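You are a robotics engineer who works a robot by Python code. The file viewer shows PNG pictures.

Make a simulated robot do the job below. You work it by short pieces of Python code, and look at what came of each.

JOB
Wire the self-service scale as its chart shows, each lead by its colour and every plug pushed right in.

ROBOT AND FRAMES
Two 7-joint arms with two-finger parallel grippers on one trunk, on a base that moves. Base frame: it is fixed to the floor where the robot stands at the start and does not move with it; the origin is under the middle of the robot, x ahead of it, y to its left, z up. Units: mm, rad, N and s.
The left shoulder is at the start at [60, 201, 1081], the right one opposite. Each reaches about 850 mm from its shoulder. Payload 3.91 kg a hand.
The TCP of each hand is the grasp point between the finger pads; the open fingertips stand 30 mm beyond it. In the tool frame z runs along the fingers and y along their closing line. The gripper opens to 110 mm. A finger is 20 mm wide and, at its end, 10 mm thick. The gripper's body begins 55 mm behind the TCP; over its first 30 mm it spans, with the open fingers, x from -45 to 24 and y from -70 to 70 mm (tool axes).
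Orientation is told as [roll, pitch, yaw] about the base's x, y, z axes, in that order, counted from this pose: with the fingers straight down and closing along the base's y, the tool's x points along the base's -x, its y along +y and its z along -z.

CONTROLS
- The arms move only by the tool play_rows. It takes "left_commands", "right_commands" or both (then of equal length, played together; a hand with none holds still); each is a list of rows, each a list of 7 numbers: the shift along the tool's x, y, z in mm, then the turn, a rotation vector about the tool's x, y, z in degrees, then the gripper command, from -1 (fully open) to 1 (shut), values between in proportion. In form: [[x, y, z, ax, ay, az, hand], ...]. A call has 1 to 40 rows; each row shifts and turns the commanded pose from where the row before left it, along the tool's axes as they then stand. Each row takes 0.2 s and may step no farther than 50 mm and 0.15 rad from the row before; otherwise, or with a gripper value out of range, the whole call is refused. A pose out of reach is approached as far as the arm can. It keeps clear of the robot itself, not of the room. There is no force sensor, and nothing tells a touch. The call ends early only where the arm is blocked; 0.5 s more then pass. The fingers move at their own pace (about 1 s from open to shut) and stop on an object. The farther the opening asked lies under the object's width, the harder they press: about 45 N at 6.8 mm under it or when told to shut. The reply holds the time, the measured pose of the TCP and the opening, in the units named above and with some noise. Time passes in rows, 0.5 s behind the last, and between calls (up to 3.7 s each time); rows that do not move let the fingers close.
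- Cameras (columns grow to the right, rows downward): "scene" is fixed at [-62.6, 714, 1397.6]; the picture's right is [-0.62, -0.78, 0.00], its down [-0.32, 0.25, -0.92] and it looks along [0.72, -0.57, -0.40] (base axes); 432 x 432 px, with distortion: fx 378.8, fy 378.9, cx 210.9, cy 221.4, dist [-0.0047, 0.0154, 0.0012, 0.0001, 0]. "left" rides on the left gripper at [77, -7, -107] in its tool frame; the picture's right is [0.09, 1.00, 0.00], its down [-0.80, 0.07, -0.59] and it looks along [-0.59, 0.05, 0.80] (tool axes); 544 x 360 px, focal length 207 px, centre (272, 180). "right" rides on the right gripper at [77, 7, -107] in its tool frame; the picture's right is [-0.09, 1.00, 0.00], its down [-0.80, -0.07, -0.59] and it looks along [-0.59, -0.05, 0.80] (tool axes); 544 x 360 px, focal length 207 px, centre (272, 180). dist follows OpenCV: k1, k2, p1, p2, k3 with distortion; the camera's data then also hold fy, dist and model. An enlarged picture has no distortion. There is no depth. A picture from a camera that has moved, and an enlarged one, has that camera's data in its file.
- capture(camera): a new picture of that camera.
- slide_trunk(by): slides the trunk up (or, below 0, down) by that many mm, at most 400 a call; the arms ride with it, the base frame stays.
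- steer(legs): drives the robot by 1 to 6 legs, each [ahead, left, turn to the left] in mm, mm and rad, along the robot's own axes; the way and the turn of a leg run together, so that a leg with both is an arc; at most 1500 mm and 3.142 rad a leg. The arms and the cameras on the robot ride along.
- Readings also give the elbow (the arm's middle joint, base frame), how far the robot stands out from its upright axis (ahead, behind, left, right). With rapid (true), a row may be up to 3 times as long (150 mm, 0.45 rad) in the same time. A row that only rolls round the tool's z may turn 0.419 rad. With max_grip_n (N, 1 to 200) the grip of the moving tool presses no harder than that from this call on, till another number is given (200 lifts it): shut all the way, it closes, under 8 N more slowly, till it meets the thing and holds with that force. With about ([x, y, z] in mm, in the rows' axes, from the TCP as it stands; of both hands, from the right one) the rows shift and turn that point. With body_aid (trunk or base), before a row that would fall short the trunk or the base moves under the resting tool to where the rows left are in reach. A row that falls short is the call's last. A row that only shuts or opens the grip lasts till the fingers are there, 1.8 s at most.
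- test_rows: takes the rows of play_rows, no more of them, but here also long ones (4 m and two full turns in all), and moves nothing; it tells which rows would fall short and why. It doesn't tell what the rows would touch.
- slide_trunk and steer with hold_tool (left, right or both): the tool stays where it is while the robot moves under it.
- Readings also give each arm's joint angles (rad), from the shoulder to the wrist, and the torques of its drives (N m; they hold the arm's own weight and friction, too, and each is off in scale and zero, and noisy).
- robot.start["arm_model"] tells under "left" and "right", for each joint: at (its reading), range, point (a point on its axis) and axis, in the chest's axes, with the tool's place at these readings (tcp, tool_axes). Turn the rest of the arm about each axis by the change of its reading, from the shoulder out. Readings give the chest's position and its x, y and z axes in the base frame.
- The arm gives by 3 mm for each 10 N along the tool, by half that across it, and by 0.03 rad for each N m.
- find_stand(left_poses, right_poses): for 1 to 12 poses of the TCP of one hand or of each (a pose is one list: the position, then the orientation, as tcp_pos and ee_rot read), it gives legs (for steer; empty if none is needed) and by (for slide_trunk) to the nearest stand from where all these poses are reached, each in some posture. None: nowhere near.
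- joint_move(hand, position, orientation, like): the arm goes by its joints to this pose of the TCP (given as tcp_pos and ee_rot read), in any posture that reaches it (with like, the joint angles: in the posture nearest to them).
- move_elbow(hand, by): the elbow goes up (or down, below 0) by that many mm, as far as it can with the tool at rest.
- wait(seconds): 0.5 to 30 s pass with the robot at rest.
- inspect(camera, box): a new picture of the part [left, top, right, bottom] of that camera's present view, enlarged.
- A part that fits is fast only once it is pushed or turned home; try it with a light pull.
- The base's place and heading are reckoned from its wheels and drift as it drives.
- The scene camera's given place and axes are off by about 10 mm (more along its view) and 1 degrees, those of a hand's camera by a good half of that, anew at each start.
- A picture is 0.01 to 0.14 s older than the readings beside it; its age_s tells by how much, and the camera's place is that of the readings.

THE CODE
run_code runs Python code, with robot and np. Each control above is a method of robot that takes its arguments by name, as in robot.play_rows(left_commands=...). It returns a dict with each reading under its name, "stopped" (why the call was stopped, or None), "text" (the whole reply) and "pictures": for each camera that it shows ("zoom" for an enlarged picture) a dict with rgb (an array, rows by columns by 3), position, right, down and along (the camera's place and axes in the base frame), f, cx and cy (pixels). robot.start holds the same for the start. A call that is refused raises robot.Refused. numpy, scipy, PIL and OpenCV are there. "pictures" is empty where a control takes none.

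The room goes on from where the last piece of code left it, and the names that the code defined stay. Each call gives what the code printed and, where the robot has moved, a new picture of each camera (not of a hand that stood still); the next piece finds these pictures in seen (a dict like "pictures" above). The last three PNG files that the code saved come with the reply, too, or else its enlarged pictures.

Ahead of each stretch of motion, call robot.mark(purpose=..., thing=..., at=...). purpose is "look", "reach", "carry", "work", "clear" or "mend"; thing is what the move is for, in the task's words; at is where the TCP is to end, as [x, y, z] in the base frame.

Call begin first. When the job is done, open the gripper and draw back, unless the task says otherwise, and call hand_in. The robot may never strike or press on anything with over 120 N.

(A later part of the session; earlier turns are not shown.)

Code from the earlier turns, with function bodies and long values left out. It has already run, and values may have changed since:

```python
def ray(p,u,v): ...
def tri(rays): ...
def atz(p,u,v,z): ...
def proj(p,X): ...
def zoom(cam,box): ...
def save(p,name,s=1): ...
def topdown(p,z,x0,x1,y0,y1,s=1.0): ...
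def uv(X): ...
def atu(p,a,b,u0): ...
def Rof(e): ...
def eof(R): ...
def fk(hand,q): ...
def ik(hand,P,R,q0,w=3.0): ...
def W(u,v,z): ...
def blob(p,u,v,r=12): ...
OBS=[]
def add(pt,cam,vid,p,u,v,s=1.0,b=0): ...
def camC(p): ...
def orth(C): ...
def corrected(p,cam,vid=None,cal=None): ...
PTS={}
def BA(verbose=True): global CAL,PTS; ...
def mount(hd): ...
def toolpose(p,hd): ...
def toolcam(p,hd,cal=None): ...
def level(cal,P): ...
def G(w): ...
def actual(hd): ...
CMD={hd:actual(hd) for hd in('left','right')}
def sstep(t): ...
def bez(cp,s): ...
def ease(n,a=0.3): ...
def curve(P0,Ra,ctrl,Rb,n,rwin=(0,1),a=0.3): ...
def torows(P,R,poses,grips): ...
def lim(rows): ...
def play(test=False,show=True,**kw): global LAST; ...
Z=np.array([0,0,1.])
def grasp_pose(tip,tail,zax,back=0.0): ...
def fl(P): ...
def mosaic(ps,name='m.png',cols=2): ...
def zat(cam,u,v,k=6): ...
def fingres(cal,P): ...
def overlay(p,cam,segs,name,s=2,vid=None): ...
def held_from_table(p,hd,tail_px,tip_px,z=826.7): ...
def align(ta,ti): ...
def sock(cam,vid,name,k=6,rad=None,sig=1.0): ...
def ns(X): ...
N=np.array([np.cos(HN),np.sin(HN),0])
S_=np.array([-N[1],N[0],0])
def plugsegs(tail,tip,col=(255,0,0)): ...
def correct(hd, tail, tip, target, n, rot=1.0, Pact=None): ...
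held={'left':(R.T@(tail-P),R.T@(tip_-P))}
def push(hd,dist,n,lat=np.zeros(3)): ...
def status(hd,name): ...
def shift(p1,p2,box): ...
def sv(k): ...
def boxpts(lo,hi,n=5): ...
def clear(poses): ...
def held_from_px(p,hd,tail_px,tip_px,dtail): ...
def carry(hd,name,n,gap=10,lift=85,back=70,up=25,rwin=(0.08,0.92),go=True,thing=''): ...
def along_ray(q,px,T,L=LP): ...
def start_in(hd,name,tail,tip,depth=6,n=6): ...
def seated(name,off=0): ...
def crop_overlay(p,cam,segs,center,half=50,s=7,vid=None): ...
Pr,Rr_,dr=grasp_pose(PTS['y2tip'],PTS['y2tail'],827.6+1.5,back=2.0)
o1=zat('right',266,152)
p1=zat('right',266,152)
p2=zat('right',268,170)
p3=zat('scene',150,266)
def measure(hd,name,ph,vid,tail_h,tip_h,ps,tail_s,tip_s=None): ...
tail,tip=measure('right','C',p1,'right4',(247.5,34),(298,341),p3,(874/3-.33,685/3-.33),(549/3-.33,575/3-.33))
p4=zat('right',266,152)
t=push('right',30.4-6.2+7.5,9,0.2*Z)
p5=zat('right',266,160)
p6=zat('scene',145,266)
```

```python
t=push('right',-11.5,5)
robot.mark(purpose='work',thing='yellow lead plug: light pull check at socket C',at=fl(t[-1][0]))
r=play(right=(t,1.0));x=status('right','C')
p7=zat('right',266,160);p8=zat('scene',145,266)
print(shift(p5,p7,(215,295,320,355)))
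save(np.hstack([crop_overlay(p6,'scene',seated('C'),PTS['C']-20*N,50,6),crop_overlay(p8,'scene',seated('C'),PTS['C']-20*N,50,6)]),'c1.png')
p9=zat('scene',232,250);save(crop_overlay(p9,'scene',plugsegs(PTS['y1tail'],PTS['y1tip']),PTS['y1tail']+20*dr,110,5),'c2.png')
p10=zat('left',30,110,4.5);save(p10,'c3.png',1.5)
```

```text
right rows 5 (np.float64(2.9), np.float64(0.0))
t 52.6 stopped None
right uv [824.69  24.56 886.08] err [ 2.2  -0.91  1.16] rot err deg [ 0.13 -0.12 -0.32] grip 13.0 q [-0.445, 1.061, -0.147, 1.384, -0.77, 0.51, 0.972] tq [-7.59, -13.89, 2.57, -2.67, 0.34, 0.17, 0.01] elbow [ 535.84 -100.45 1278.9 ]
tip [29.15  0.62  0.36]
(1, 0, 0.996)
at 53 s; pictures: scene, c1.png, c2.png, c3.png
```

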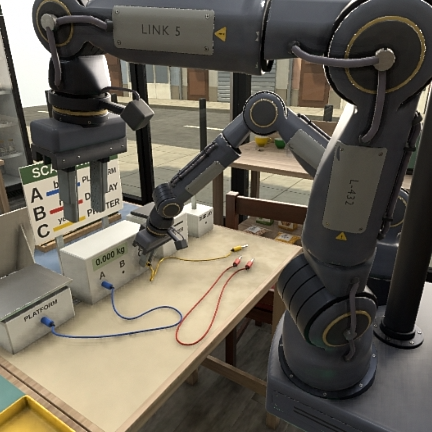

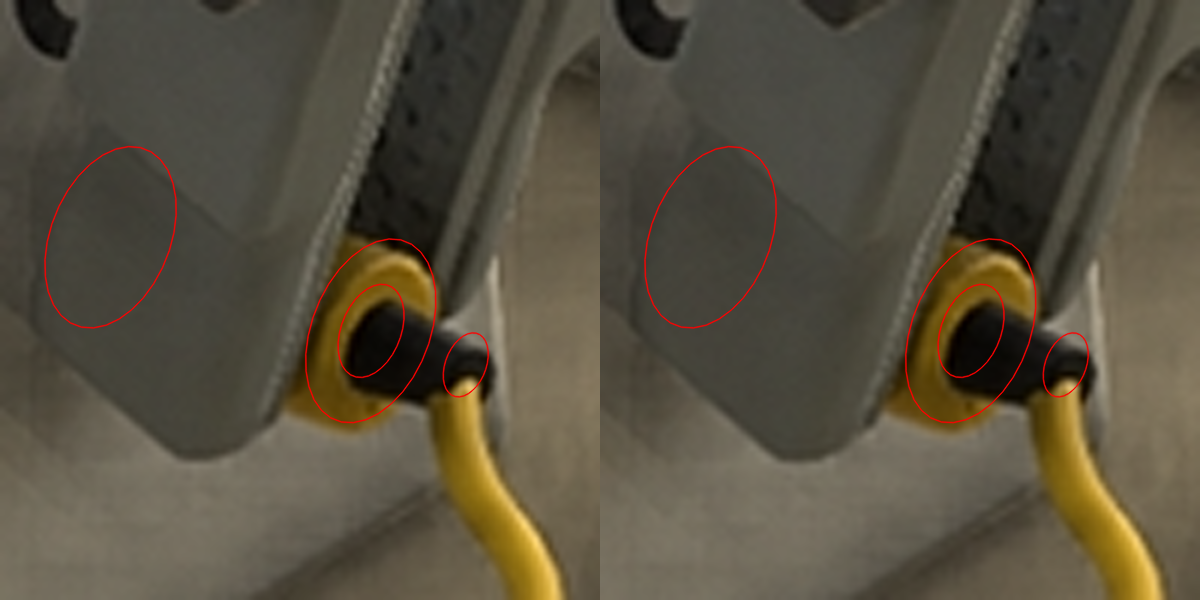

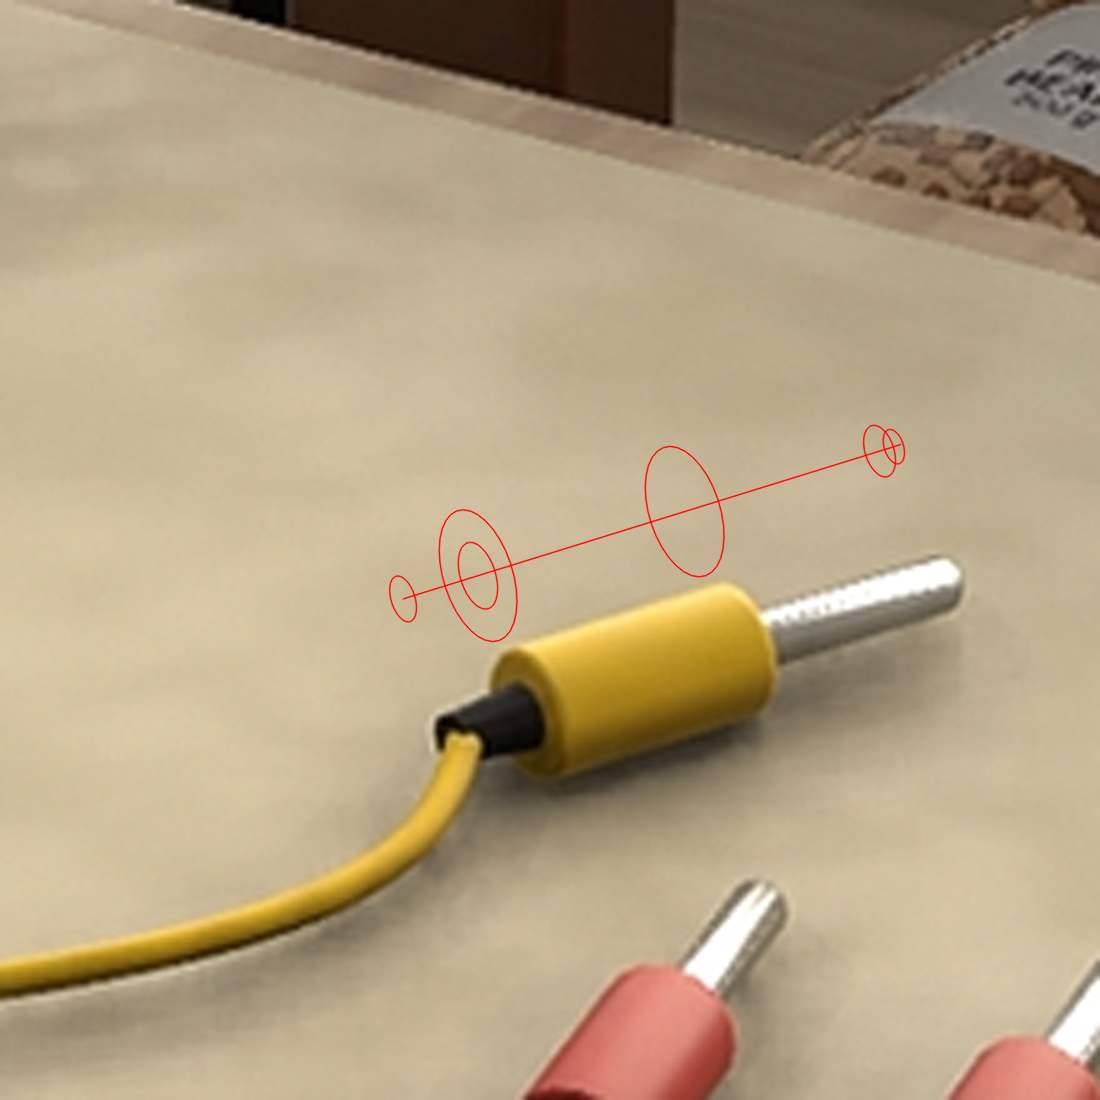

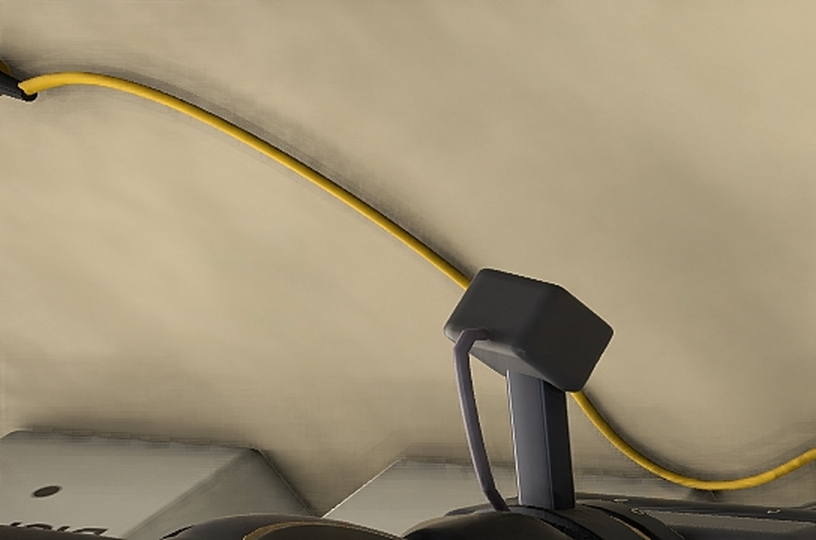

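```python
q=corrected(p9,'scene');ZA=827.4
y1tail=atz(q,*(proj(q,PTS['y1tail'])+np.array([49,137])/5),ZA);y1tip=atz(q,*(proj(q,PTS['y1tip'])+np.array([55,136])/5),ZA)
print(uv(y1tail),uv(y1tip),np.linalg.norm(y1tip-y1tail))
Pr,Rr_,dr=grasp_pose(y1tip,y1tail,ZA+1.0,back=2.0);print(uv(Pr),np.degrees(eof(Rr_)))
Pg=Pr+W(2.3,1.6,-0.5)
Pc,Rc=CMD['right']
t=curve(Pc,Rc,[Pc-150*Rc[:,2],Pg-150*Rr_[:,2]+20*Z-30*N,Pg],Rr_,28,(0.14,0.85))
print(clear(t[2:]));rr=play(test=True,right=(t,G(36)))
if 'every row' in rr['text'] and min(clear(t[2:]).values())>5 and lim(torows(Pc,Rc,t,0))[1]<0.15:
    robot.mark(purpose='clear',thing='yellow lead plug in socket C',at=fl(Pc))
    r=play(right=([(Pc,Rc)],G(36)))
    robot.mark(purpose='reach',thing='yellow lead, second plug',at=fl(Pg))
    r=play(right=(t,G(36)))
    s1=zat('right',266,152);s2=zat('scene',235,243)
    overlay(s1,'right',plugsegs(y1tail,y1tip),'c1.png',2)
    P,R=actual('right')
    segs=[((255,0,0),[P+R@np.array(v) for v in [(10,y,0),(10,y,30),(-10,y,30),(-10,y,0)]]) for y in(-18.5,18.5,-28,28)]+[((0,255,0),[y1tail,y1tip])]
    save(crop_overlay(s2,'scene',segs,P+R@[0,0,20],90,5),'c2.png')
```

```text
[ 698.78 -224.9   827.4 ] [ 670.36 -285.73  827.4 ] 67.13943074894397
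[ 693.94 -235.27  853.3 ] [  0.   -25.   -98.04]
{'main': 13.6, 'plat': 177.1, 'pan': 164.2, 'pr': 37.2, 'di': 79.0, 'head': 100.2, 'chart': 123.6}
right rows 28 (np.float64(18.2), np.float64(0.129))
every row is in reach
right rows 1 (np.float64(0.0), np.float64(0.0))
t 54.2 stopped None
right uv [822.14  24.37 885.49] err [-0.35 -1.1   0.57] rot err deg [-0.34  0.2  -0.34] grip 35.8 q [-0.449, 1.063, -0.147, 1.388, -0.77, 0.517, 0.972] tq [-5.9, -15.95, 1.59, -5.43, -0.14, -0.25, -0.03] elbow [ 534.34 -100.94 1278.9 ]
right rows 28 (np.float64(18.2), np.float64(0.129))
t 60.1 stopped None
right uv [ 695.54 -235.98  852.02] err [-0.7  -2.32 -0.78] rot err deg [ 0.03 -0.03 -0.32] grip 35.8 q [-0.394, 1.033, -0.641, 1.559, -0.262, 0.874, 2.213] tq [-5.93, -13.17, -1.3, -3.92, -0.28, 0.28, -0.02] elbow [ 538.96 -117.62 1280.3 ]
at 60 s; pictures: scene, right, c1.png, c2.png
```

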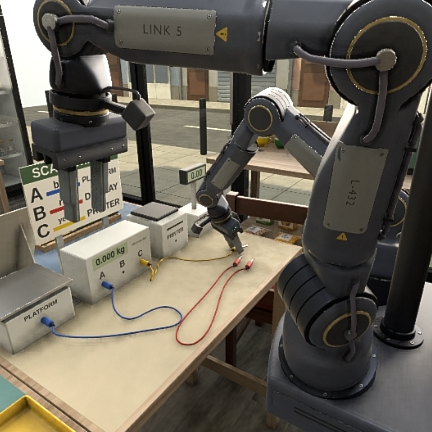

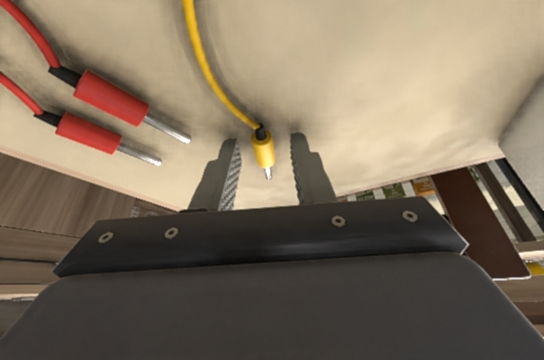

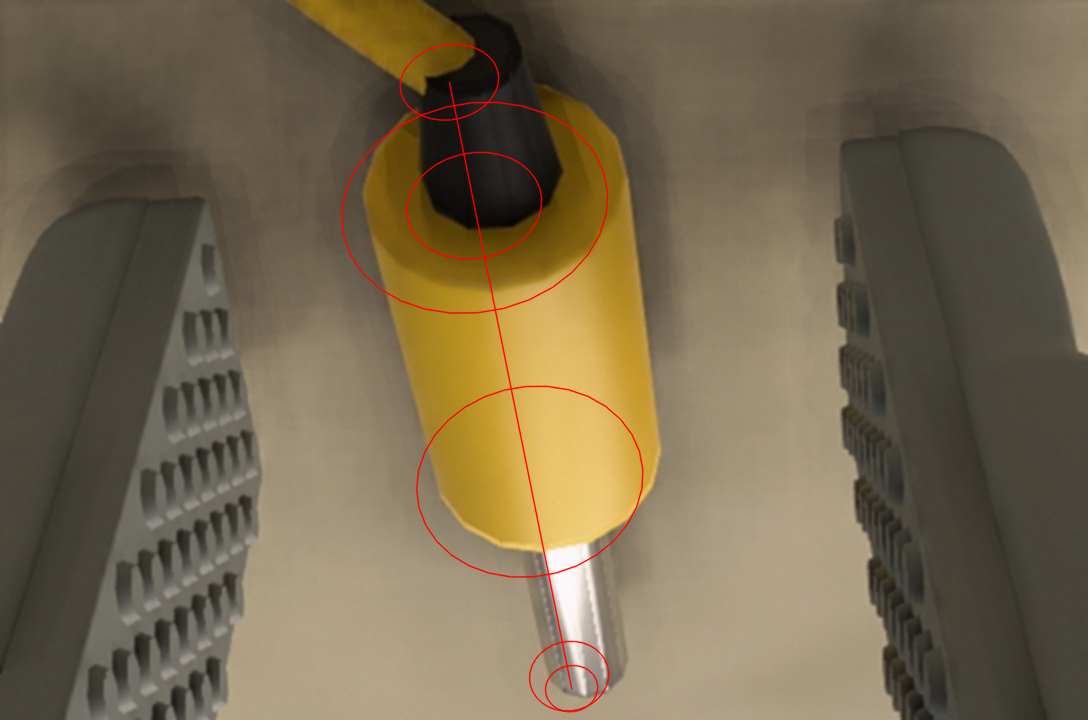

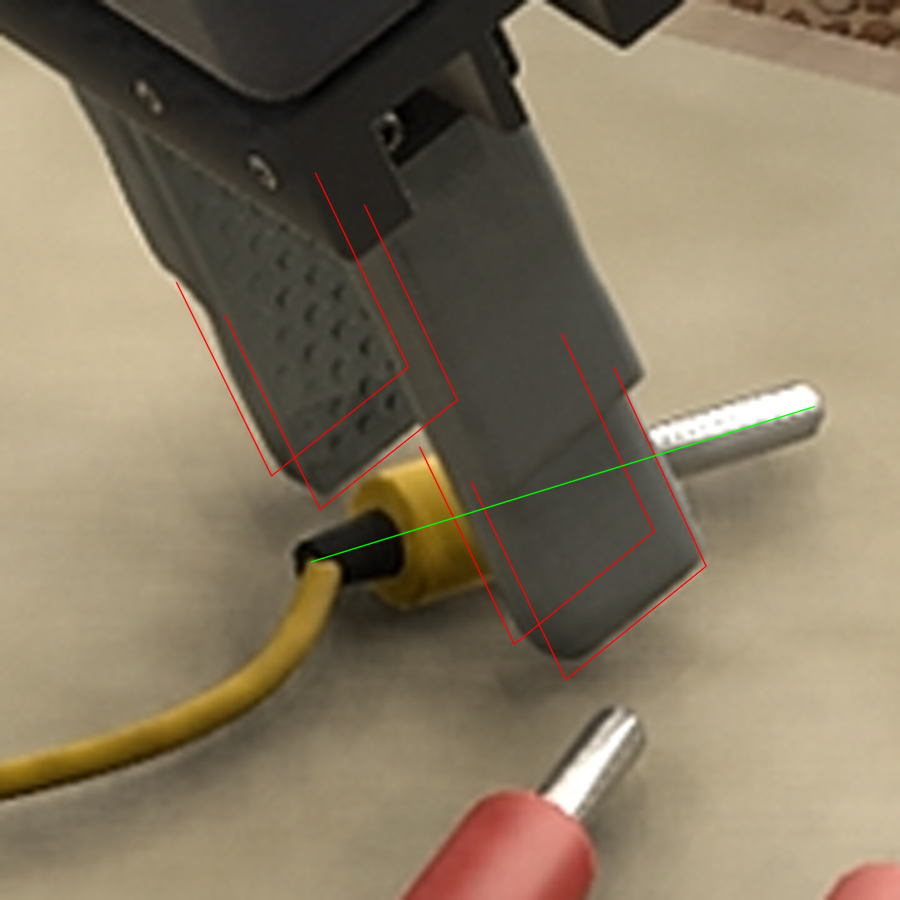

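```python
Pc,Rc=CMD['right'];Pn=Pc-1.4*dr
robot.mark(purpose='reach',thing='yellow lead, second plug',at=fl(Pn))
r=play(right=([(Pn,Rc),(Pn,Rc)],[G(30),1.0]))
s3=zat('right',266,152);save(np.hstack([o1['rgb'],s3['rgb']]),'c2.png',1.2);save(s3,'c1.png',2)
```

```text
right rows 2 (np.float64(1.4), np.float64(0.0))
t 61.0 stopped None
right uv [ 695.68 -234.77  853.02] err [-1.15 -2.37  0.22] rot err deg [ 0.15 -0.02 -0.26] grip 13.0 q [-0.396, 1.035, -0.641, 1.555, -0.26, 0.878, 2.213] tq [-5.49, -12.84, -1.28, -4.0, -0.27, 0.25, -0.02] elbow [ 533.97 -118.91 1282.7 ]
at 61 s; pictures: scene, right, c2.png, c1.png
```

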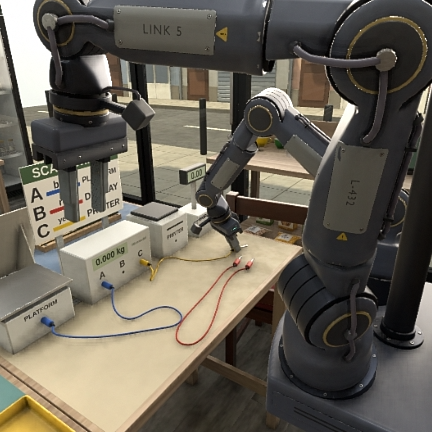

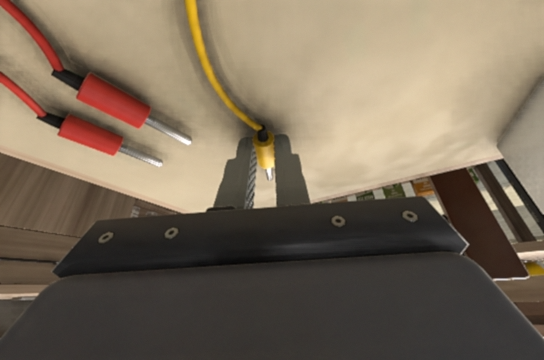

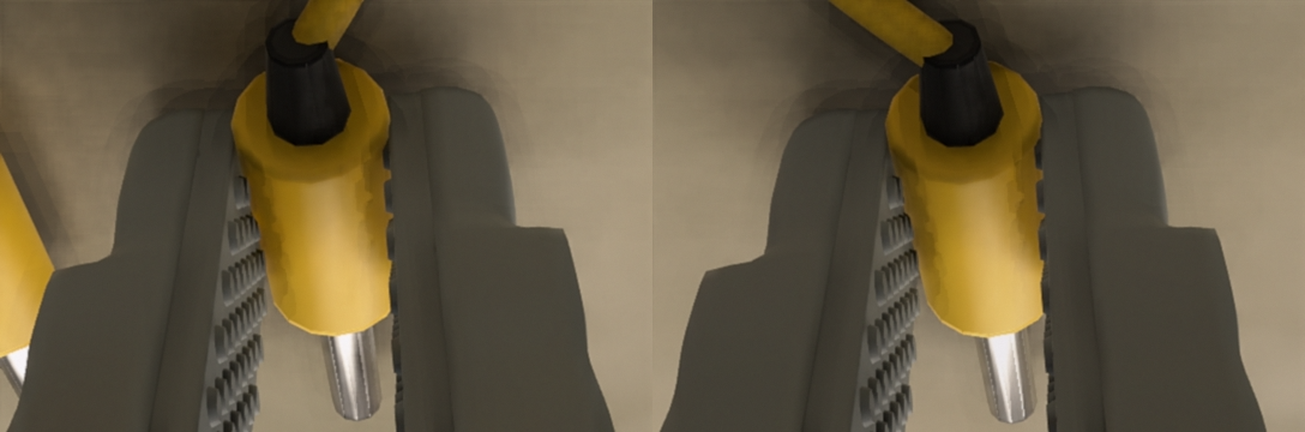

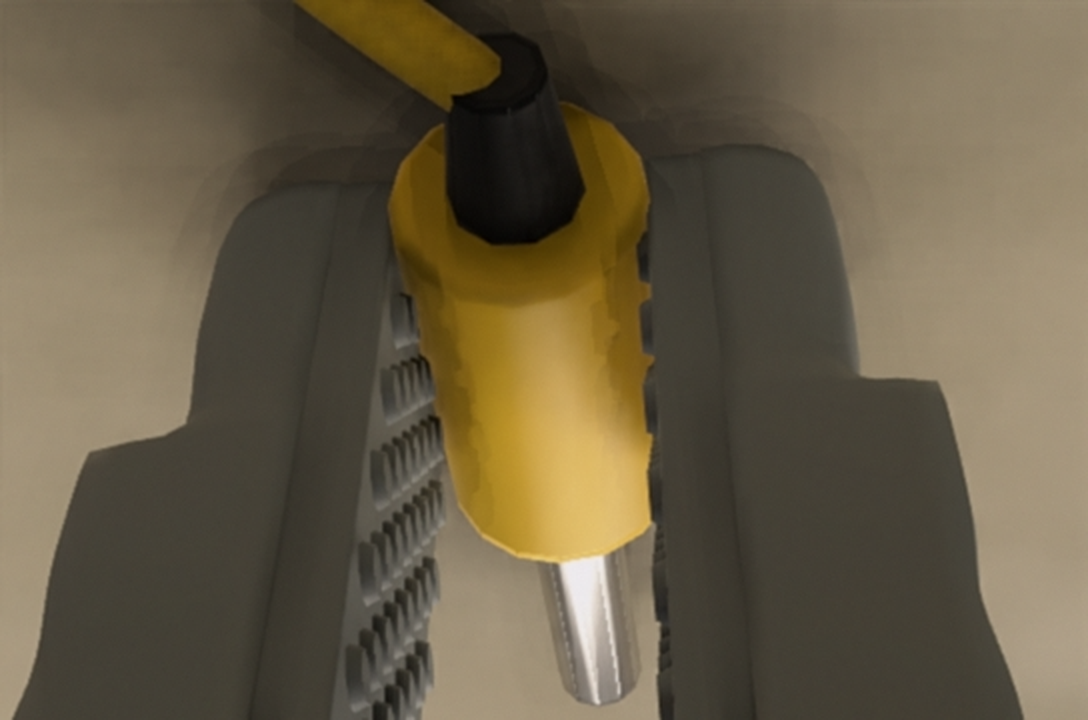

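```python
held['right']=held_from_px(s3,'right',(248.5,36),(300,344),134.3);print(held['right'])
r=carry('right','PR',23,gap=11,lift=70,back=80,up=20,rwin=(0.08,0.9),thing='yellow lead plug to the PRINTER socket')
status('right','PR')
u1=zat('right',266,152);u2=zat('right',268,170);u3=zat('scene',190,245)
save(u1,'c1.png',2);save(u2,'c2.png',2);save(u3,'c3.png',3)
```

```text
(array([20.79,  0.73, 17.96]), array([-40.35,   0.77,  45.86]))
target [ 785.47 -129.05  886.38] [ -0.   -24.53  16.47]
{'main': 66.3, 'plat': 333.1, 'pan': 322.2, 'pr': 44.4, 'di': 79.0, 'head': 83.5, 'chart': 158.2} max tip n -10.183149767797886
every row is in reach (np.float64(9.7), np.float64(0.135))
right rows 23 (np.float64(9.7), np.float64(0.135))
t 66.0 stopped None
right uv [ 783.7  -139.62  888.63] err [-0.62 -3.72  2.25] rot err deg [ 0.07 -0.09 -0.27] grip 13.6 q [-0.15, 0.799, -0.141, 1.707, -0.89, 0.332, 0.822] tq [-5.42, -12.91, 1.84, -4.47, -0.07, -0.35, 0.01] elbow [ 510.73 -214.39 1315.3 ]
tip [-11.55  -3.96   2.34]
at 66 s; pictures: scene, right, c1.png, c2.png, c3.png
```

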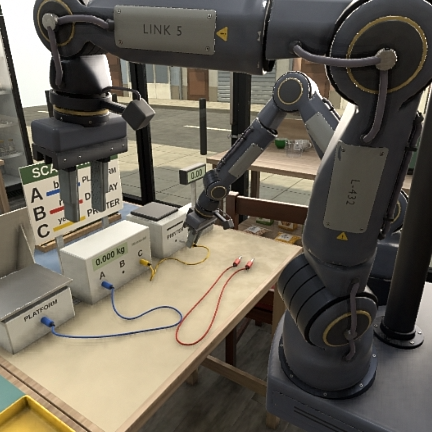

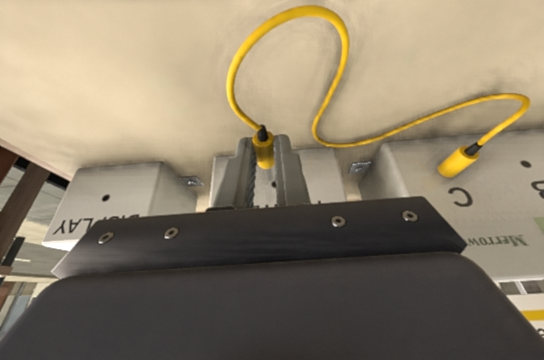

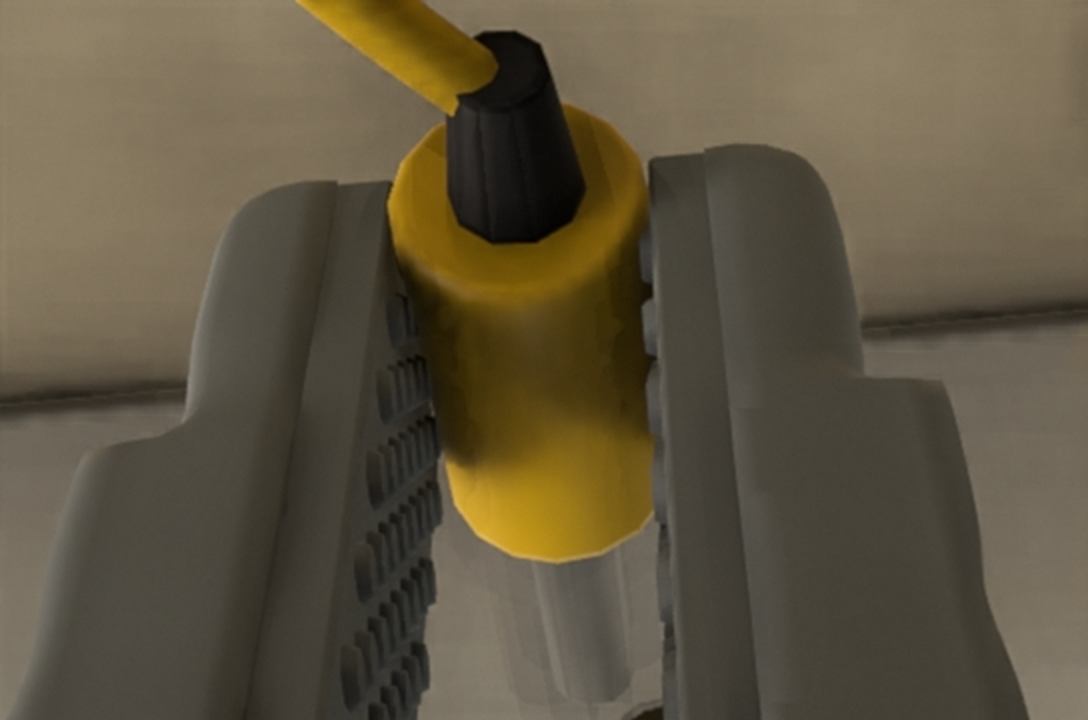

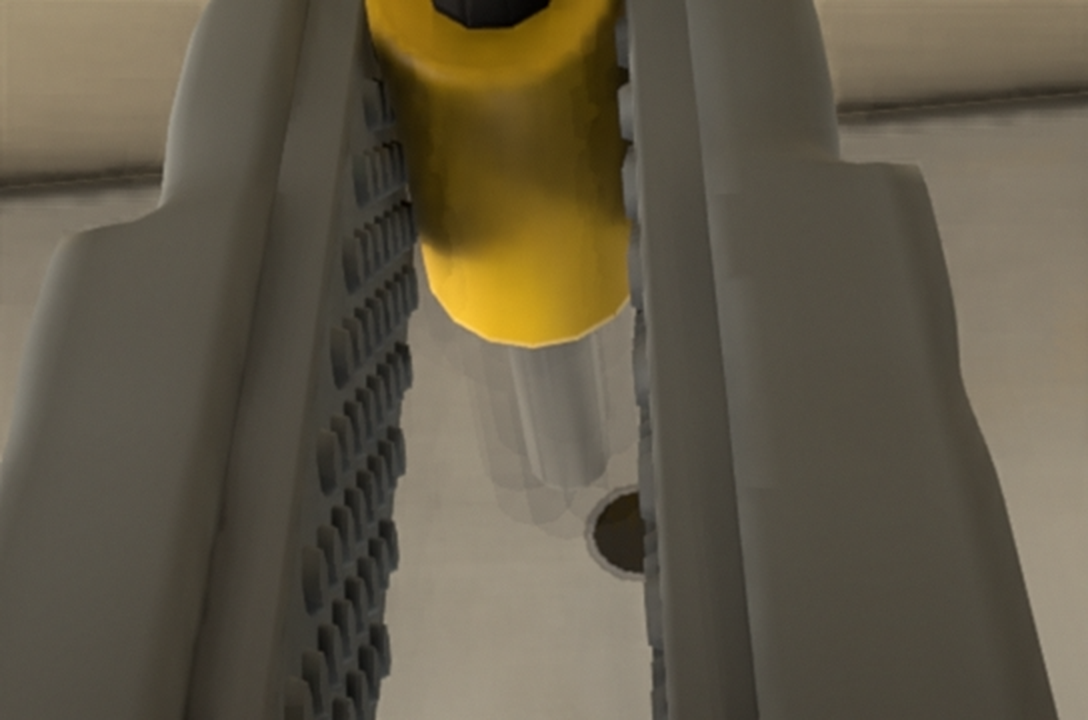

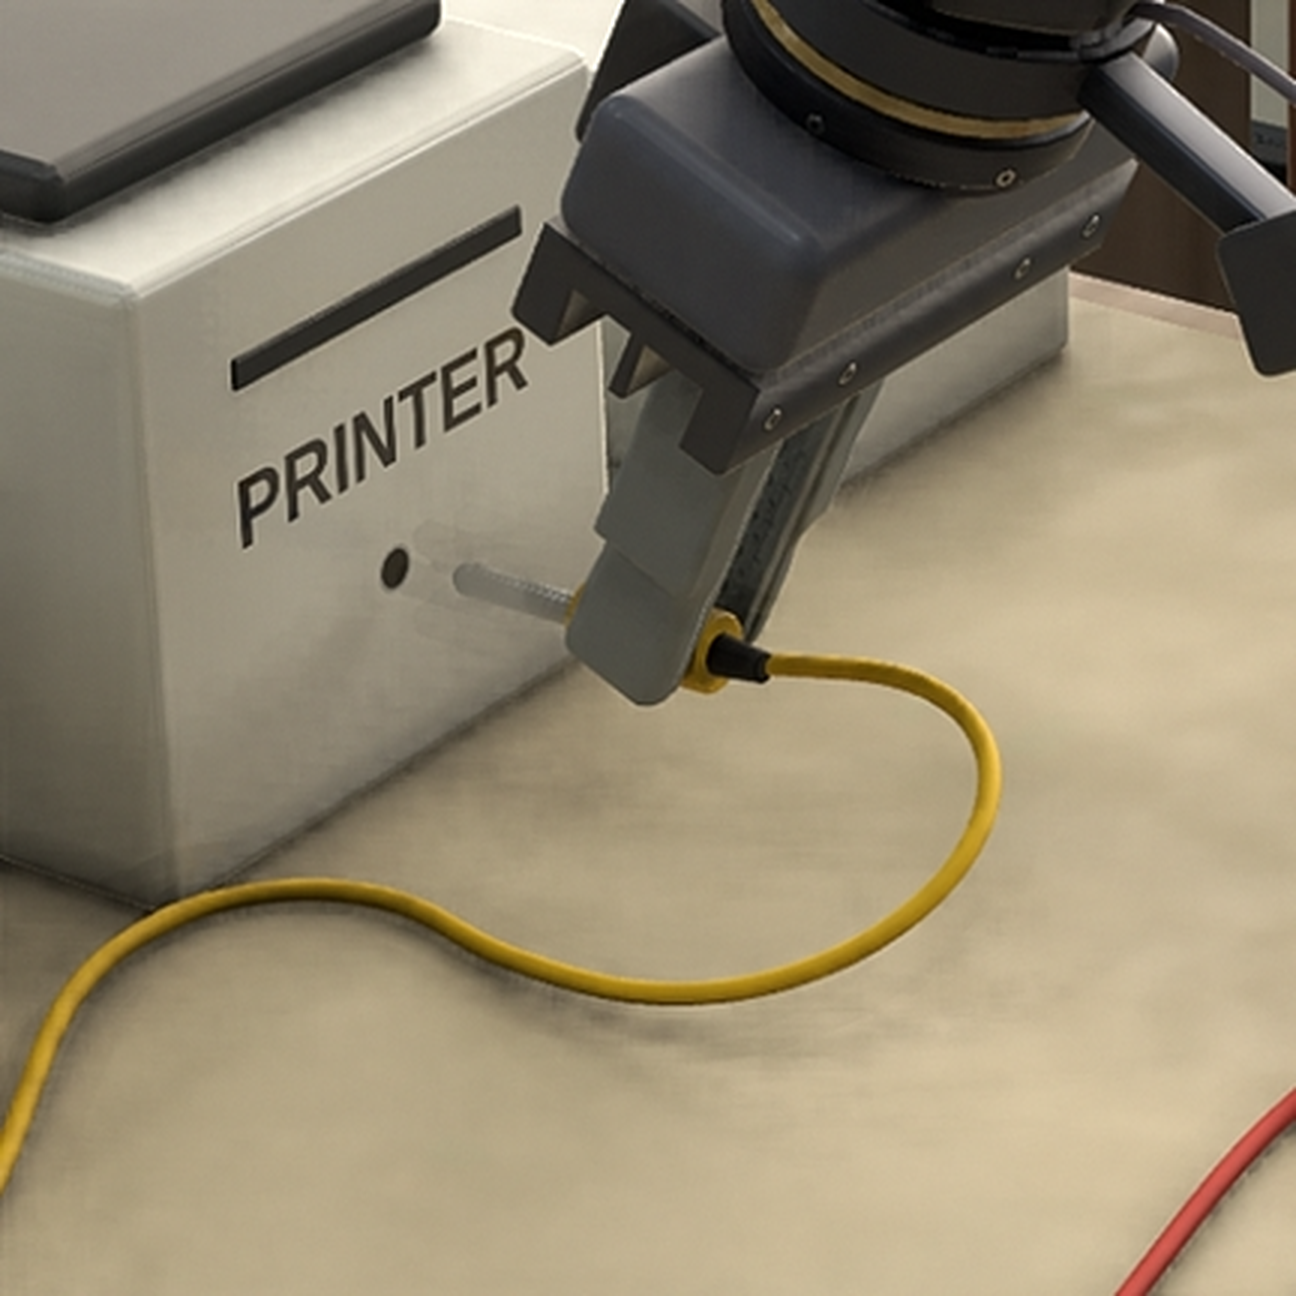

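```python
sock('right','right5','DI')
try: sock('right','right5','B',sig=1.5)
except Exception as ex: print(ex)
OBS.append(('PR','right','right5',u2,640/2-.25,533/2-.25,1.5))
u_,v_=blob(u3,131.5,189,11);OBS.append(('PR','scene','S',u3,u_,v_,0.7))
s=BA(False);print(CAL['right'][:3],np.degrees(CAL['right'][3:]),CAL['right5'],{k:ns(PTS[k]) for k in('PLAT','A','B','C','PR','DI')})
tail,tip=measure('right','PR',u1,'right5',(248.5,35),(297,343),u3,(764/3-.33,667/3-.33),(457/3-.33,576/3-.33))
```

```text
DI pred 273.1 185.1 obs 273.9 192.0 px/mm 6.0
B pred 432.3 180.7 obs 435.2 192.8 px/mm 6.53
[3.65 3.69 4.32] [-0.15  0.77  0.41] [-0.03 -0.63  0.08  0.   -0.   -0.  ] {'PLAT': array([851.52, 347.11, 861.95]), 'A': array([851.84, 171.95, 861.85]), 'B': array([851.91, 101.83, 861.89]), 'C': array([851.9 ,  31.91, 861.92]), 'PR': array([ 852.17, -127.89,  862.01]), 'DI': array([ 851.62, -297.34,  862.36])}
tail [-78.46  -3.94  -0.04] [0.05 0.05] dist 135.40250708870275
tip by length [-11.27  -4.63   0.22]
tip tri [-10.52  -4.64  -0.51] [0.28 0.28]
at 66 s; pictures: c1.png, c2.png
```

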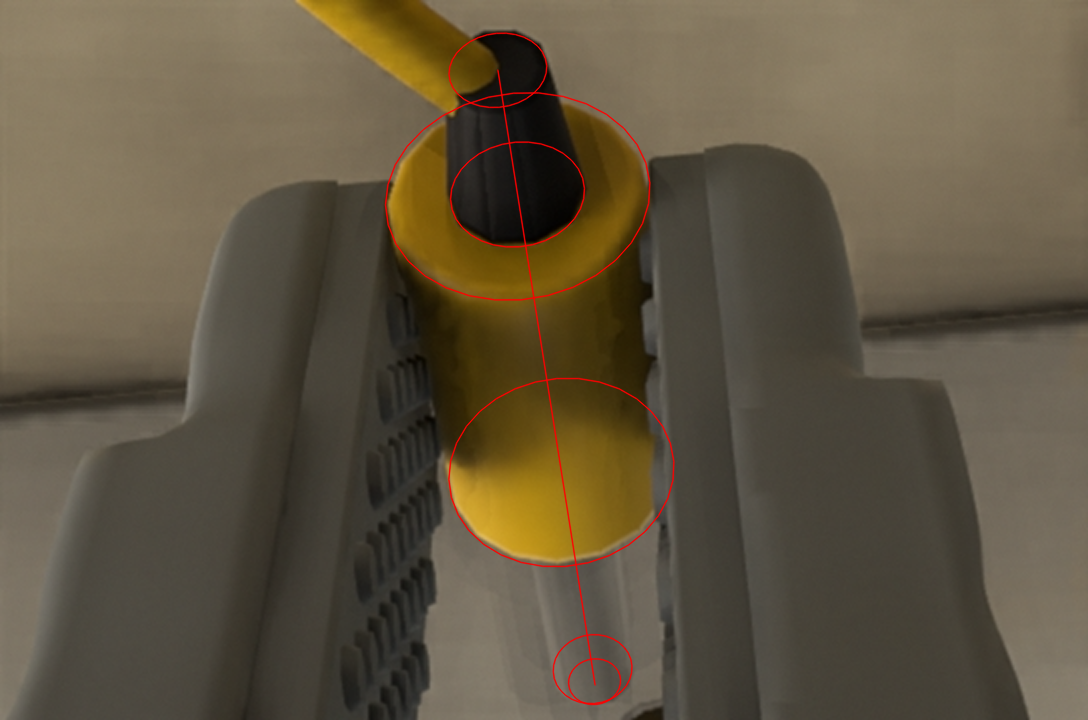

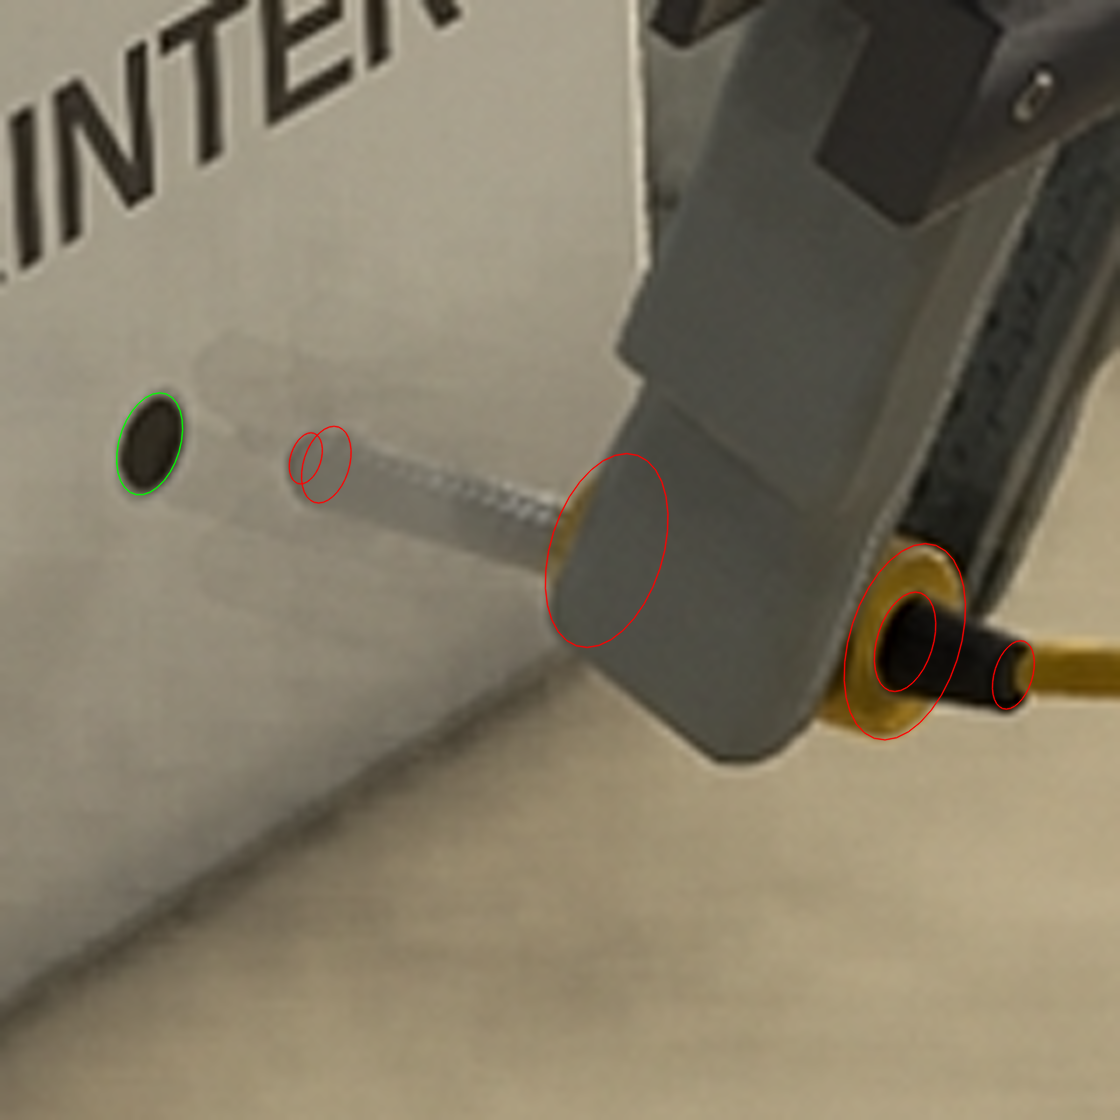

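```python
t=start_in('right','PR',tail,tip,depth=-1.0,n=4)
robot.mark(purpose='carry',thing='yellow lead plug to the PRINTER socket',at=fl(t[-1][0]))
r=play(right=(t,1.0));x=status('right','PR')
u4=zat('right',268,165);u5=zat('scene',185,245)
save(u4,'c1.png',2);save(crop_overlay(u5,'scene',[((255,0,0),[PTS['PR']+8*N,PTS['PR']-80*N])],PTS['PR']-20*N,60,8),'c2.png')
```

```text
lat [-0.    4.05  0.06] fwd 9.861831387473314 rot 0.5983691307528428
right rows 4 (np.float64(3.7), np.float64(0.006))
t 67.1 stopped None
right uv [ 792.94 -134.71  887.66] err [-1.28 -2.79  1.23] rot err deg [-0.06  0.19 -0.36] grip 13.6 q [-0.136, 0.819, -0.113, 1.667, -0.874, 0.356, 0.792] tq [-5.96, -13.11, 2.1, -4.77, -0.05, -0.31, -0.02] elbow [ 515.57 -212.94 1310.5 ]
tip [-1.79  0.78 -1.3 ]
at 67 s; pictures: scene, right, c1.png, c2.png
```

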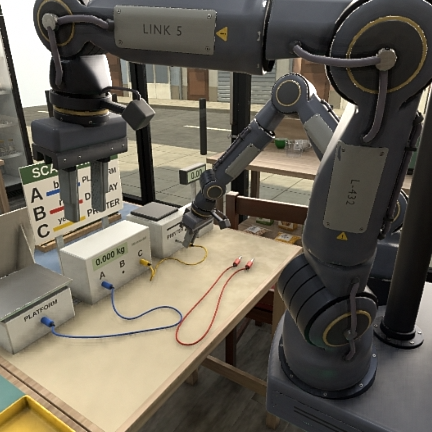

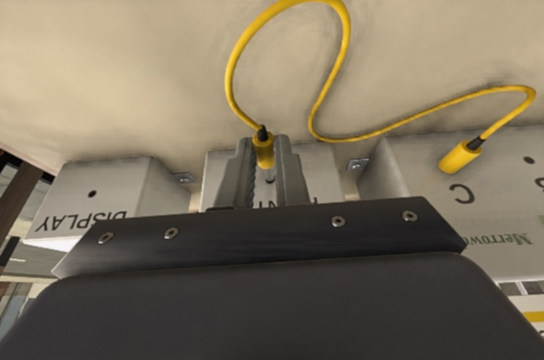

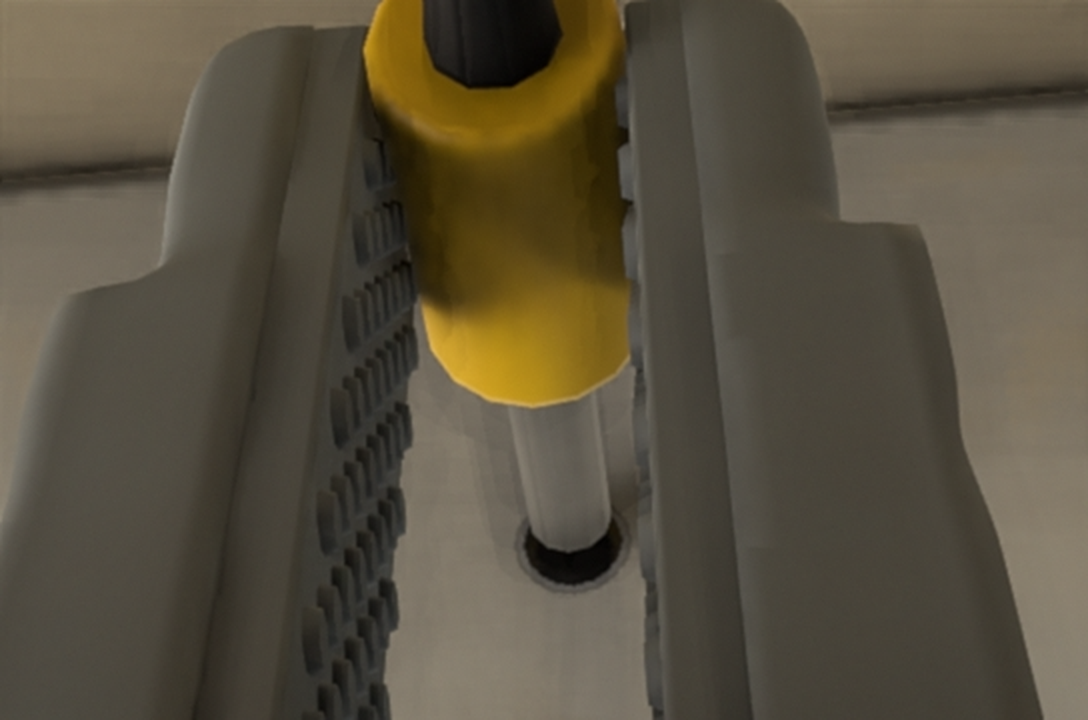

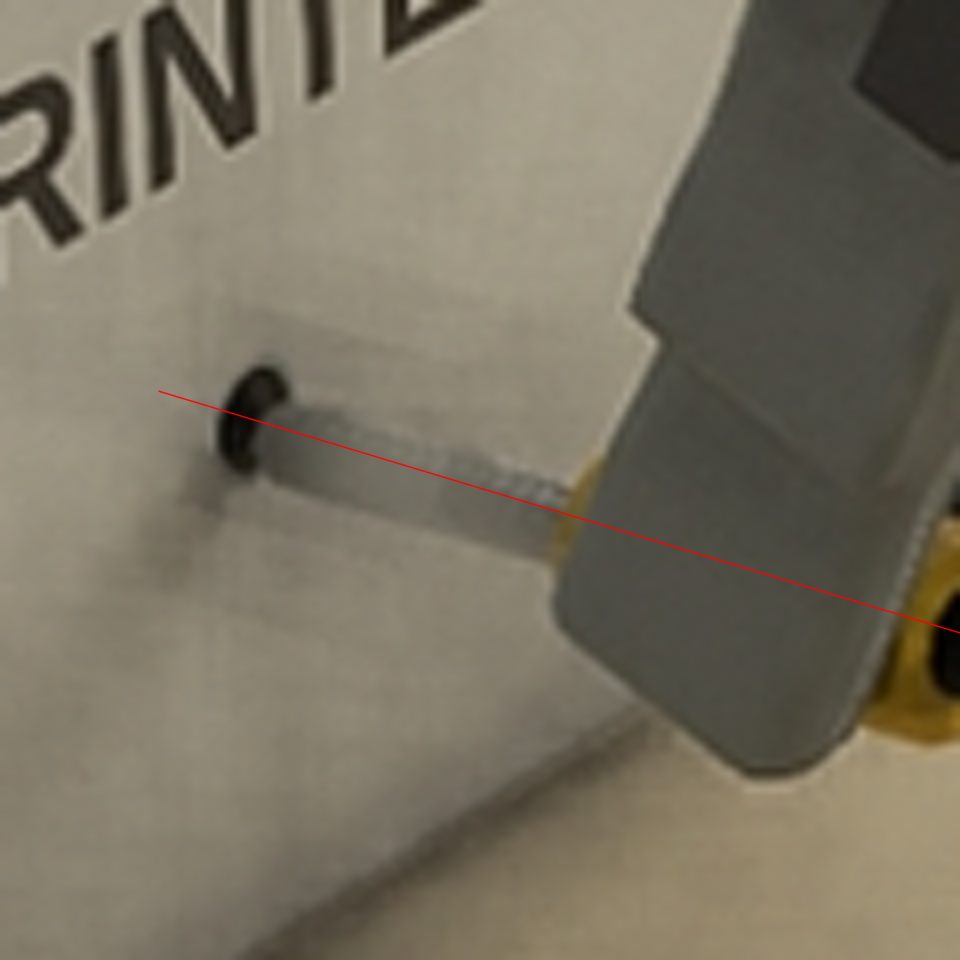

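```python
Pc,Rc=CMD['right']
t=[(Pc+0.9*Z+0.3*N,Rc)]+curve(Pc+0.9*Z+0.3*N,Rc,[Pc+1.0*Z+5*N,Pc+1.0*Z+(30.3+1.2+7.5)*N],Rc,10)
robot.mark(purpose='work',thing='yellow lead plug: press home in the PRINTER socket',at=fl(t[-1][0]))
r=play(right=(t,1.0));x=status('right','PR')
u6=zat('right',266,160);u7=zat('scene',182,245);save(u6,'c1.png',2)
save(crop_overlay(u7,'scene',seated('PR'),PTS['PR']-20*N,50,7),'c2.png')
```

```text
right rows 11 (np.float64(4.9), np.float64(0.0))
t 69.6 stopped None
right uv [ 825.17 -135.47  887.73] err [-8.05 -3.21  0.29] rot err deg [-0.27  1.02 -0.36] grip 13.6 q [-0.058, 0.883, -0.007, 1.508, -0.834, 0.475, 0.693] tq [-8.13, -15.56, 3.75, -11.36, -0.99, -3.78, -0.05] elbow [ 531.16 -220.43 1287.  ]
tip [30.05  0.21 -2.05]
at 70 s; pictures: scene, right, c1.png, c2.png
```

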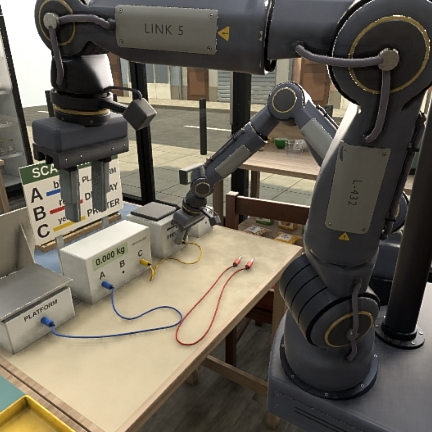

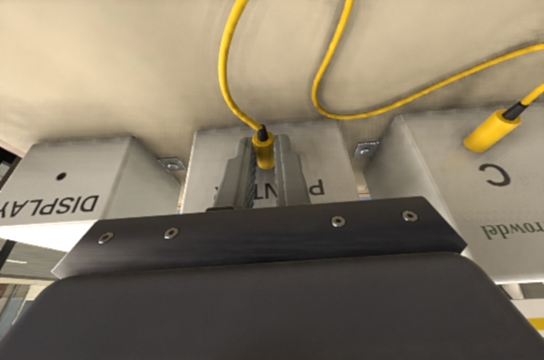

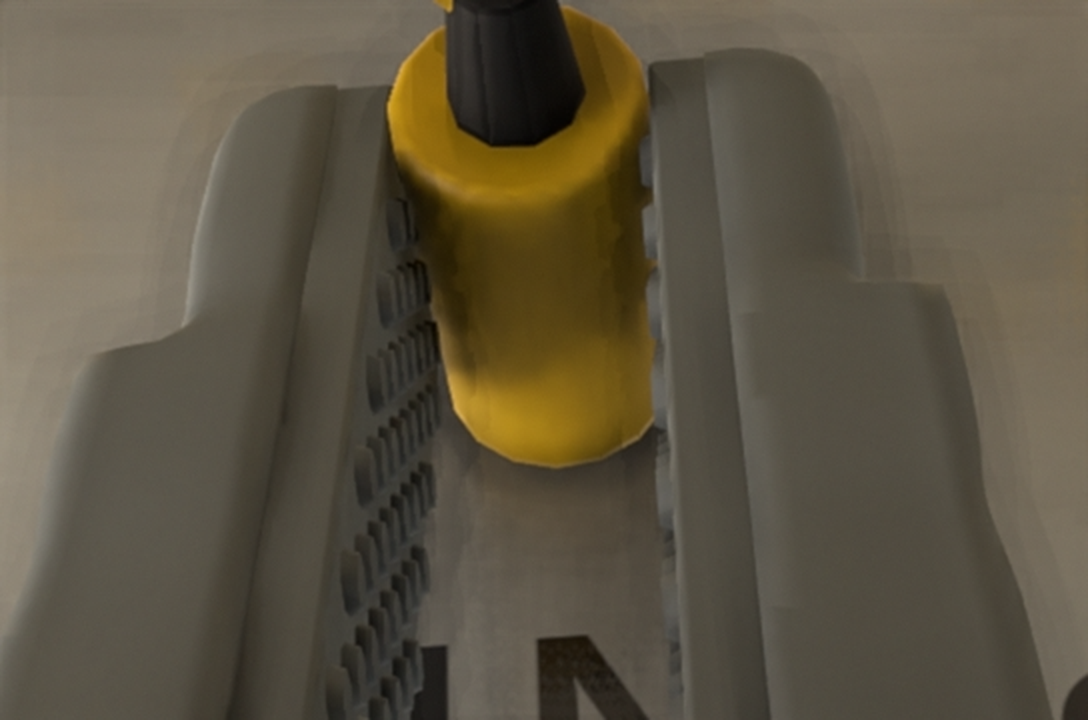

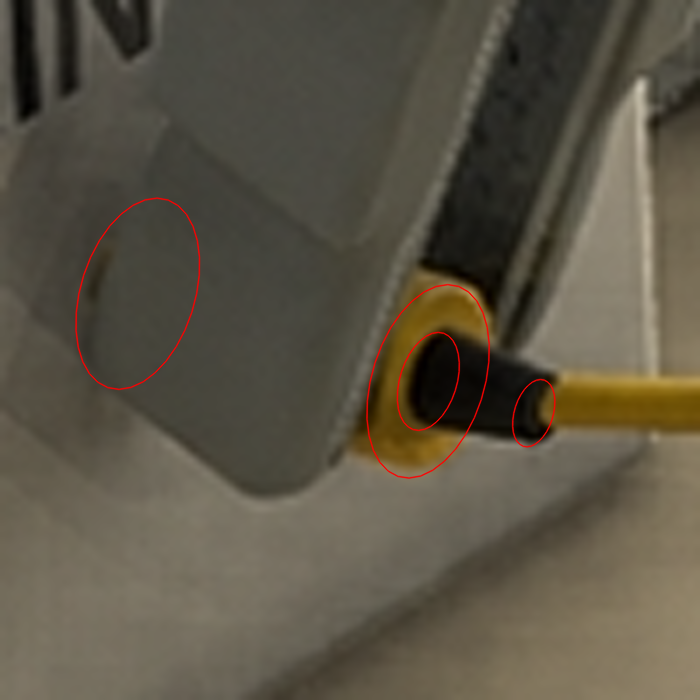

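```python
t=push('right',-11.5,5)
robot.mark(purpose='work',thing='yellow lead plug: light pull check at the PRINTER socket',at=fl(t[-1][0]))
r=play(right=(t,1.0));x=status('right','PR')
u8=zat('right',266,160);u9=zat('scene',182,245)
print(shift(u6,u8,(215,305,320,355)))
save(np.hstack([crop_overlay(u7,'scene',seated('PR'),PTS['PR']-20*N,50,6),crop_overlay(u9,'scene',seated('PR'),PTS['PR']-20*N,50,6)]),'c1.png')
v1=zat('scene',236,262);save(crop_overlay(v1,'scene',plugsegs(PTS['r1tail'],PTS['r1tip'])+plugsegs(PTS['r2tail'],PTS['r2tip']),(PTS['r1tail']+PTS['r2tip'])/2,100,5),'c2.png')
v2=zat('left',30,58,5);overlay(v2,'left',plugsegs(PTS['r1tail'],PTS['r1tip'])+plugsegs(PTS['r2tail'],PTS['r2tip']),'c3.png',1.5)
```

```text
right rows 5 (np.float64(2.9), np.float64(0.0))
t 70.7 stopped None
right uv [ 823.27 -135.03  886.33] err [ 1.56 -2.86 -1.11] rot err deg [ 0.05  0.1  -0.45] grip 13.6 q [-0.072, 0.869, -0.031, 1.541, -0.853, 0.433, 0.723] tq [-8.58, -14.33, 3.86, -2.97, 0.17, -0.48, -0.05] elbow [ 529.48 -221.48 1292.6 ]
tip [28.59  0.69 -2.54]
(1, 3, 0.992)
at 71 s; pictures: scene, c1.png, c2.png, c3.png
```

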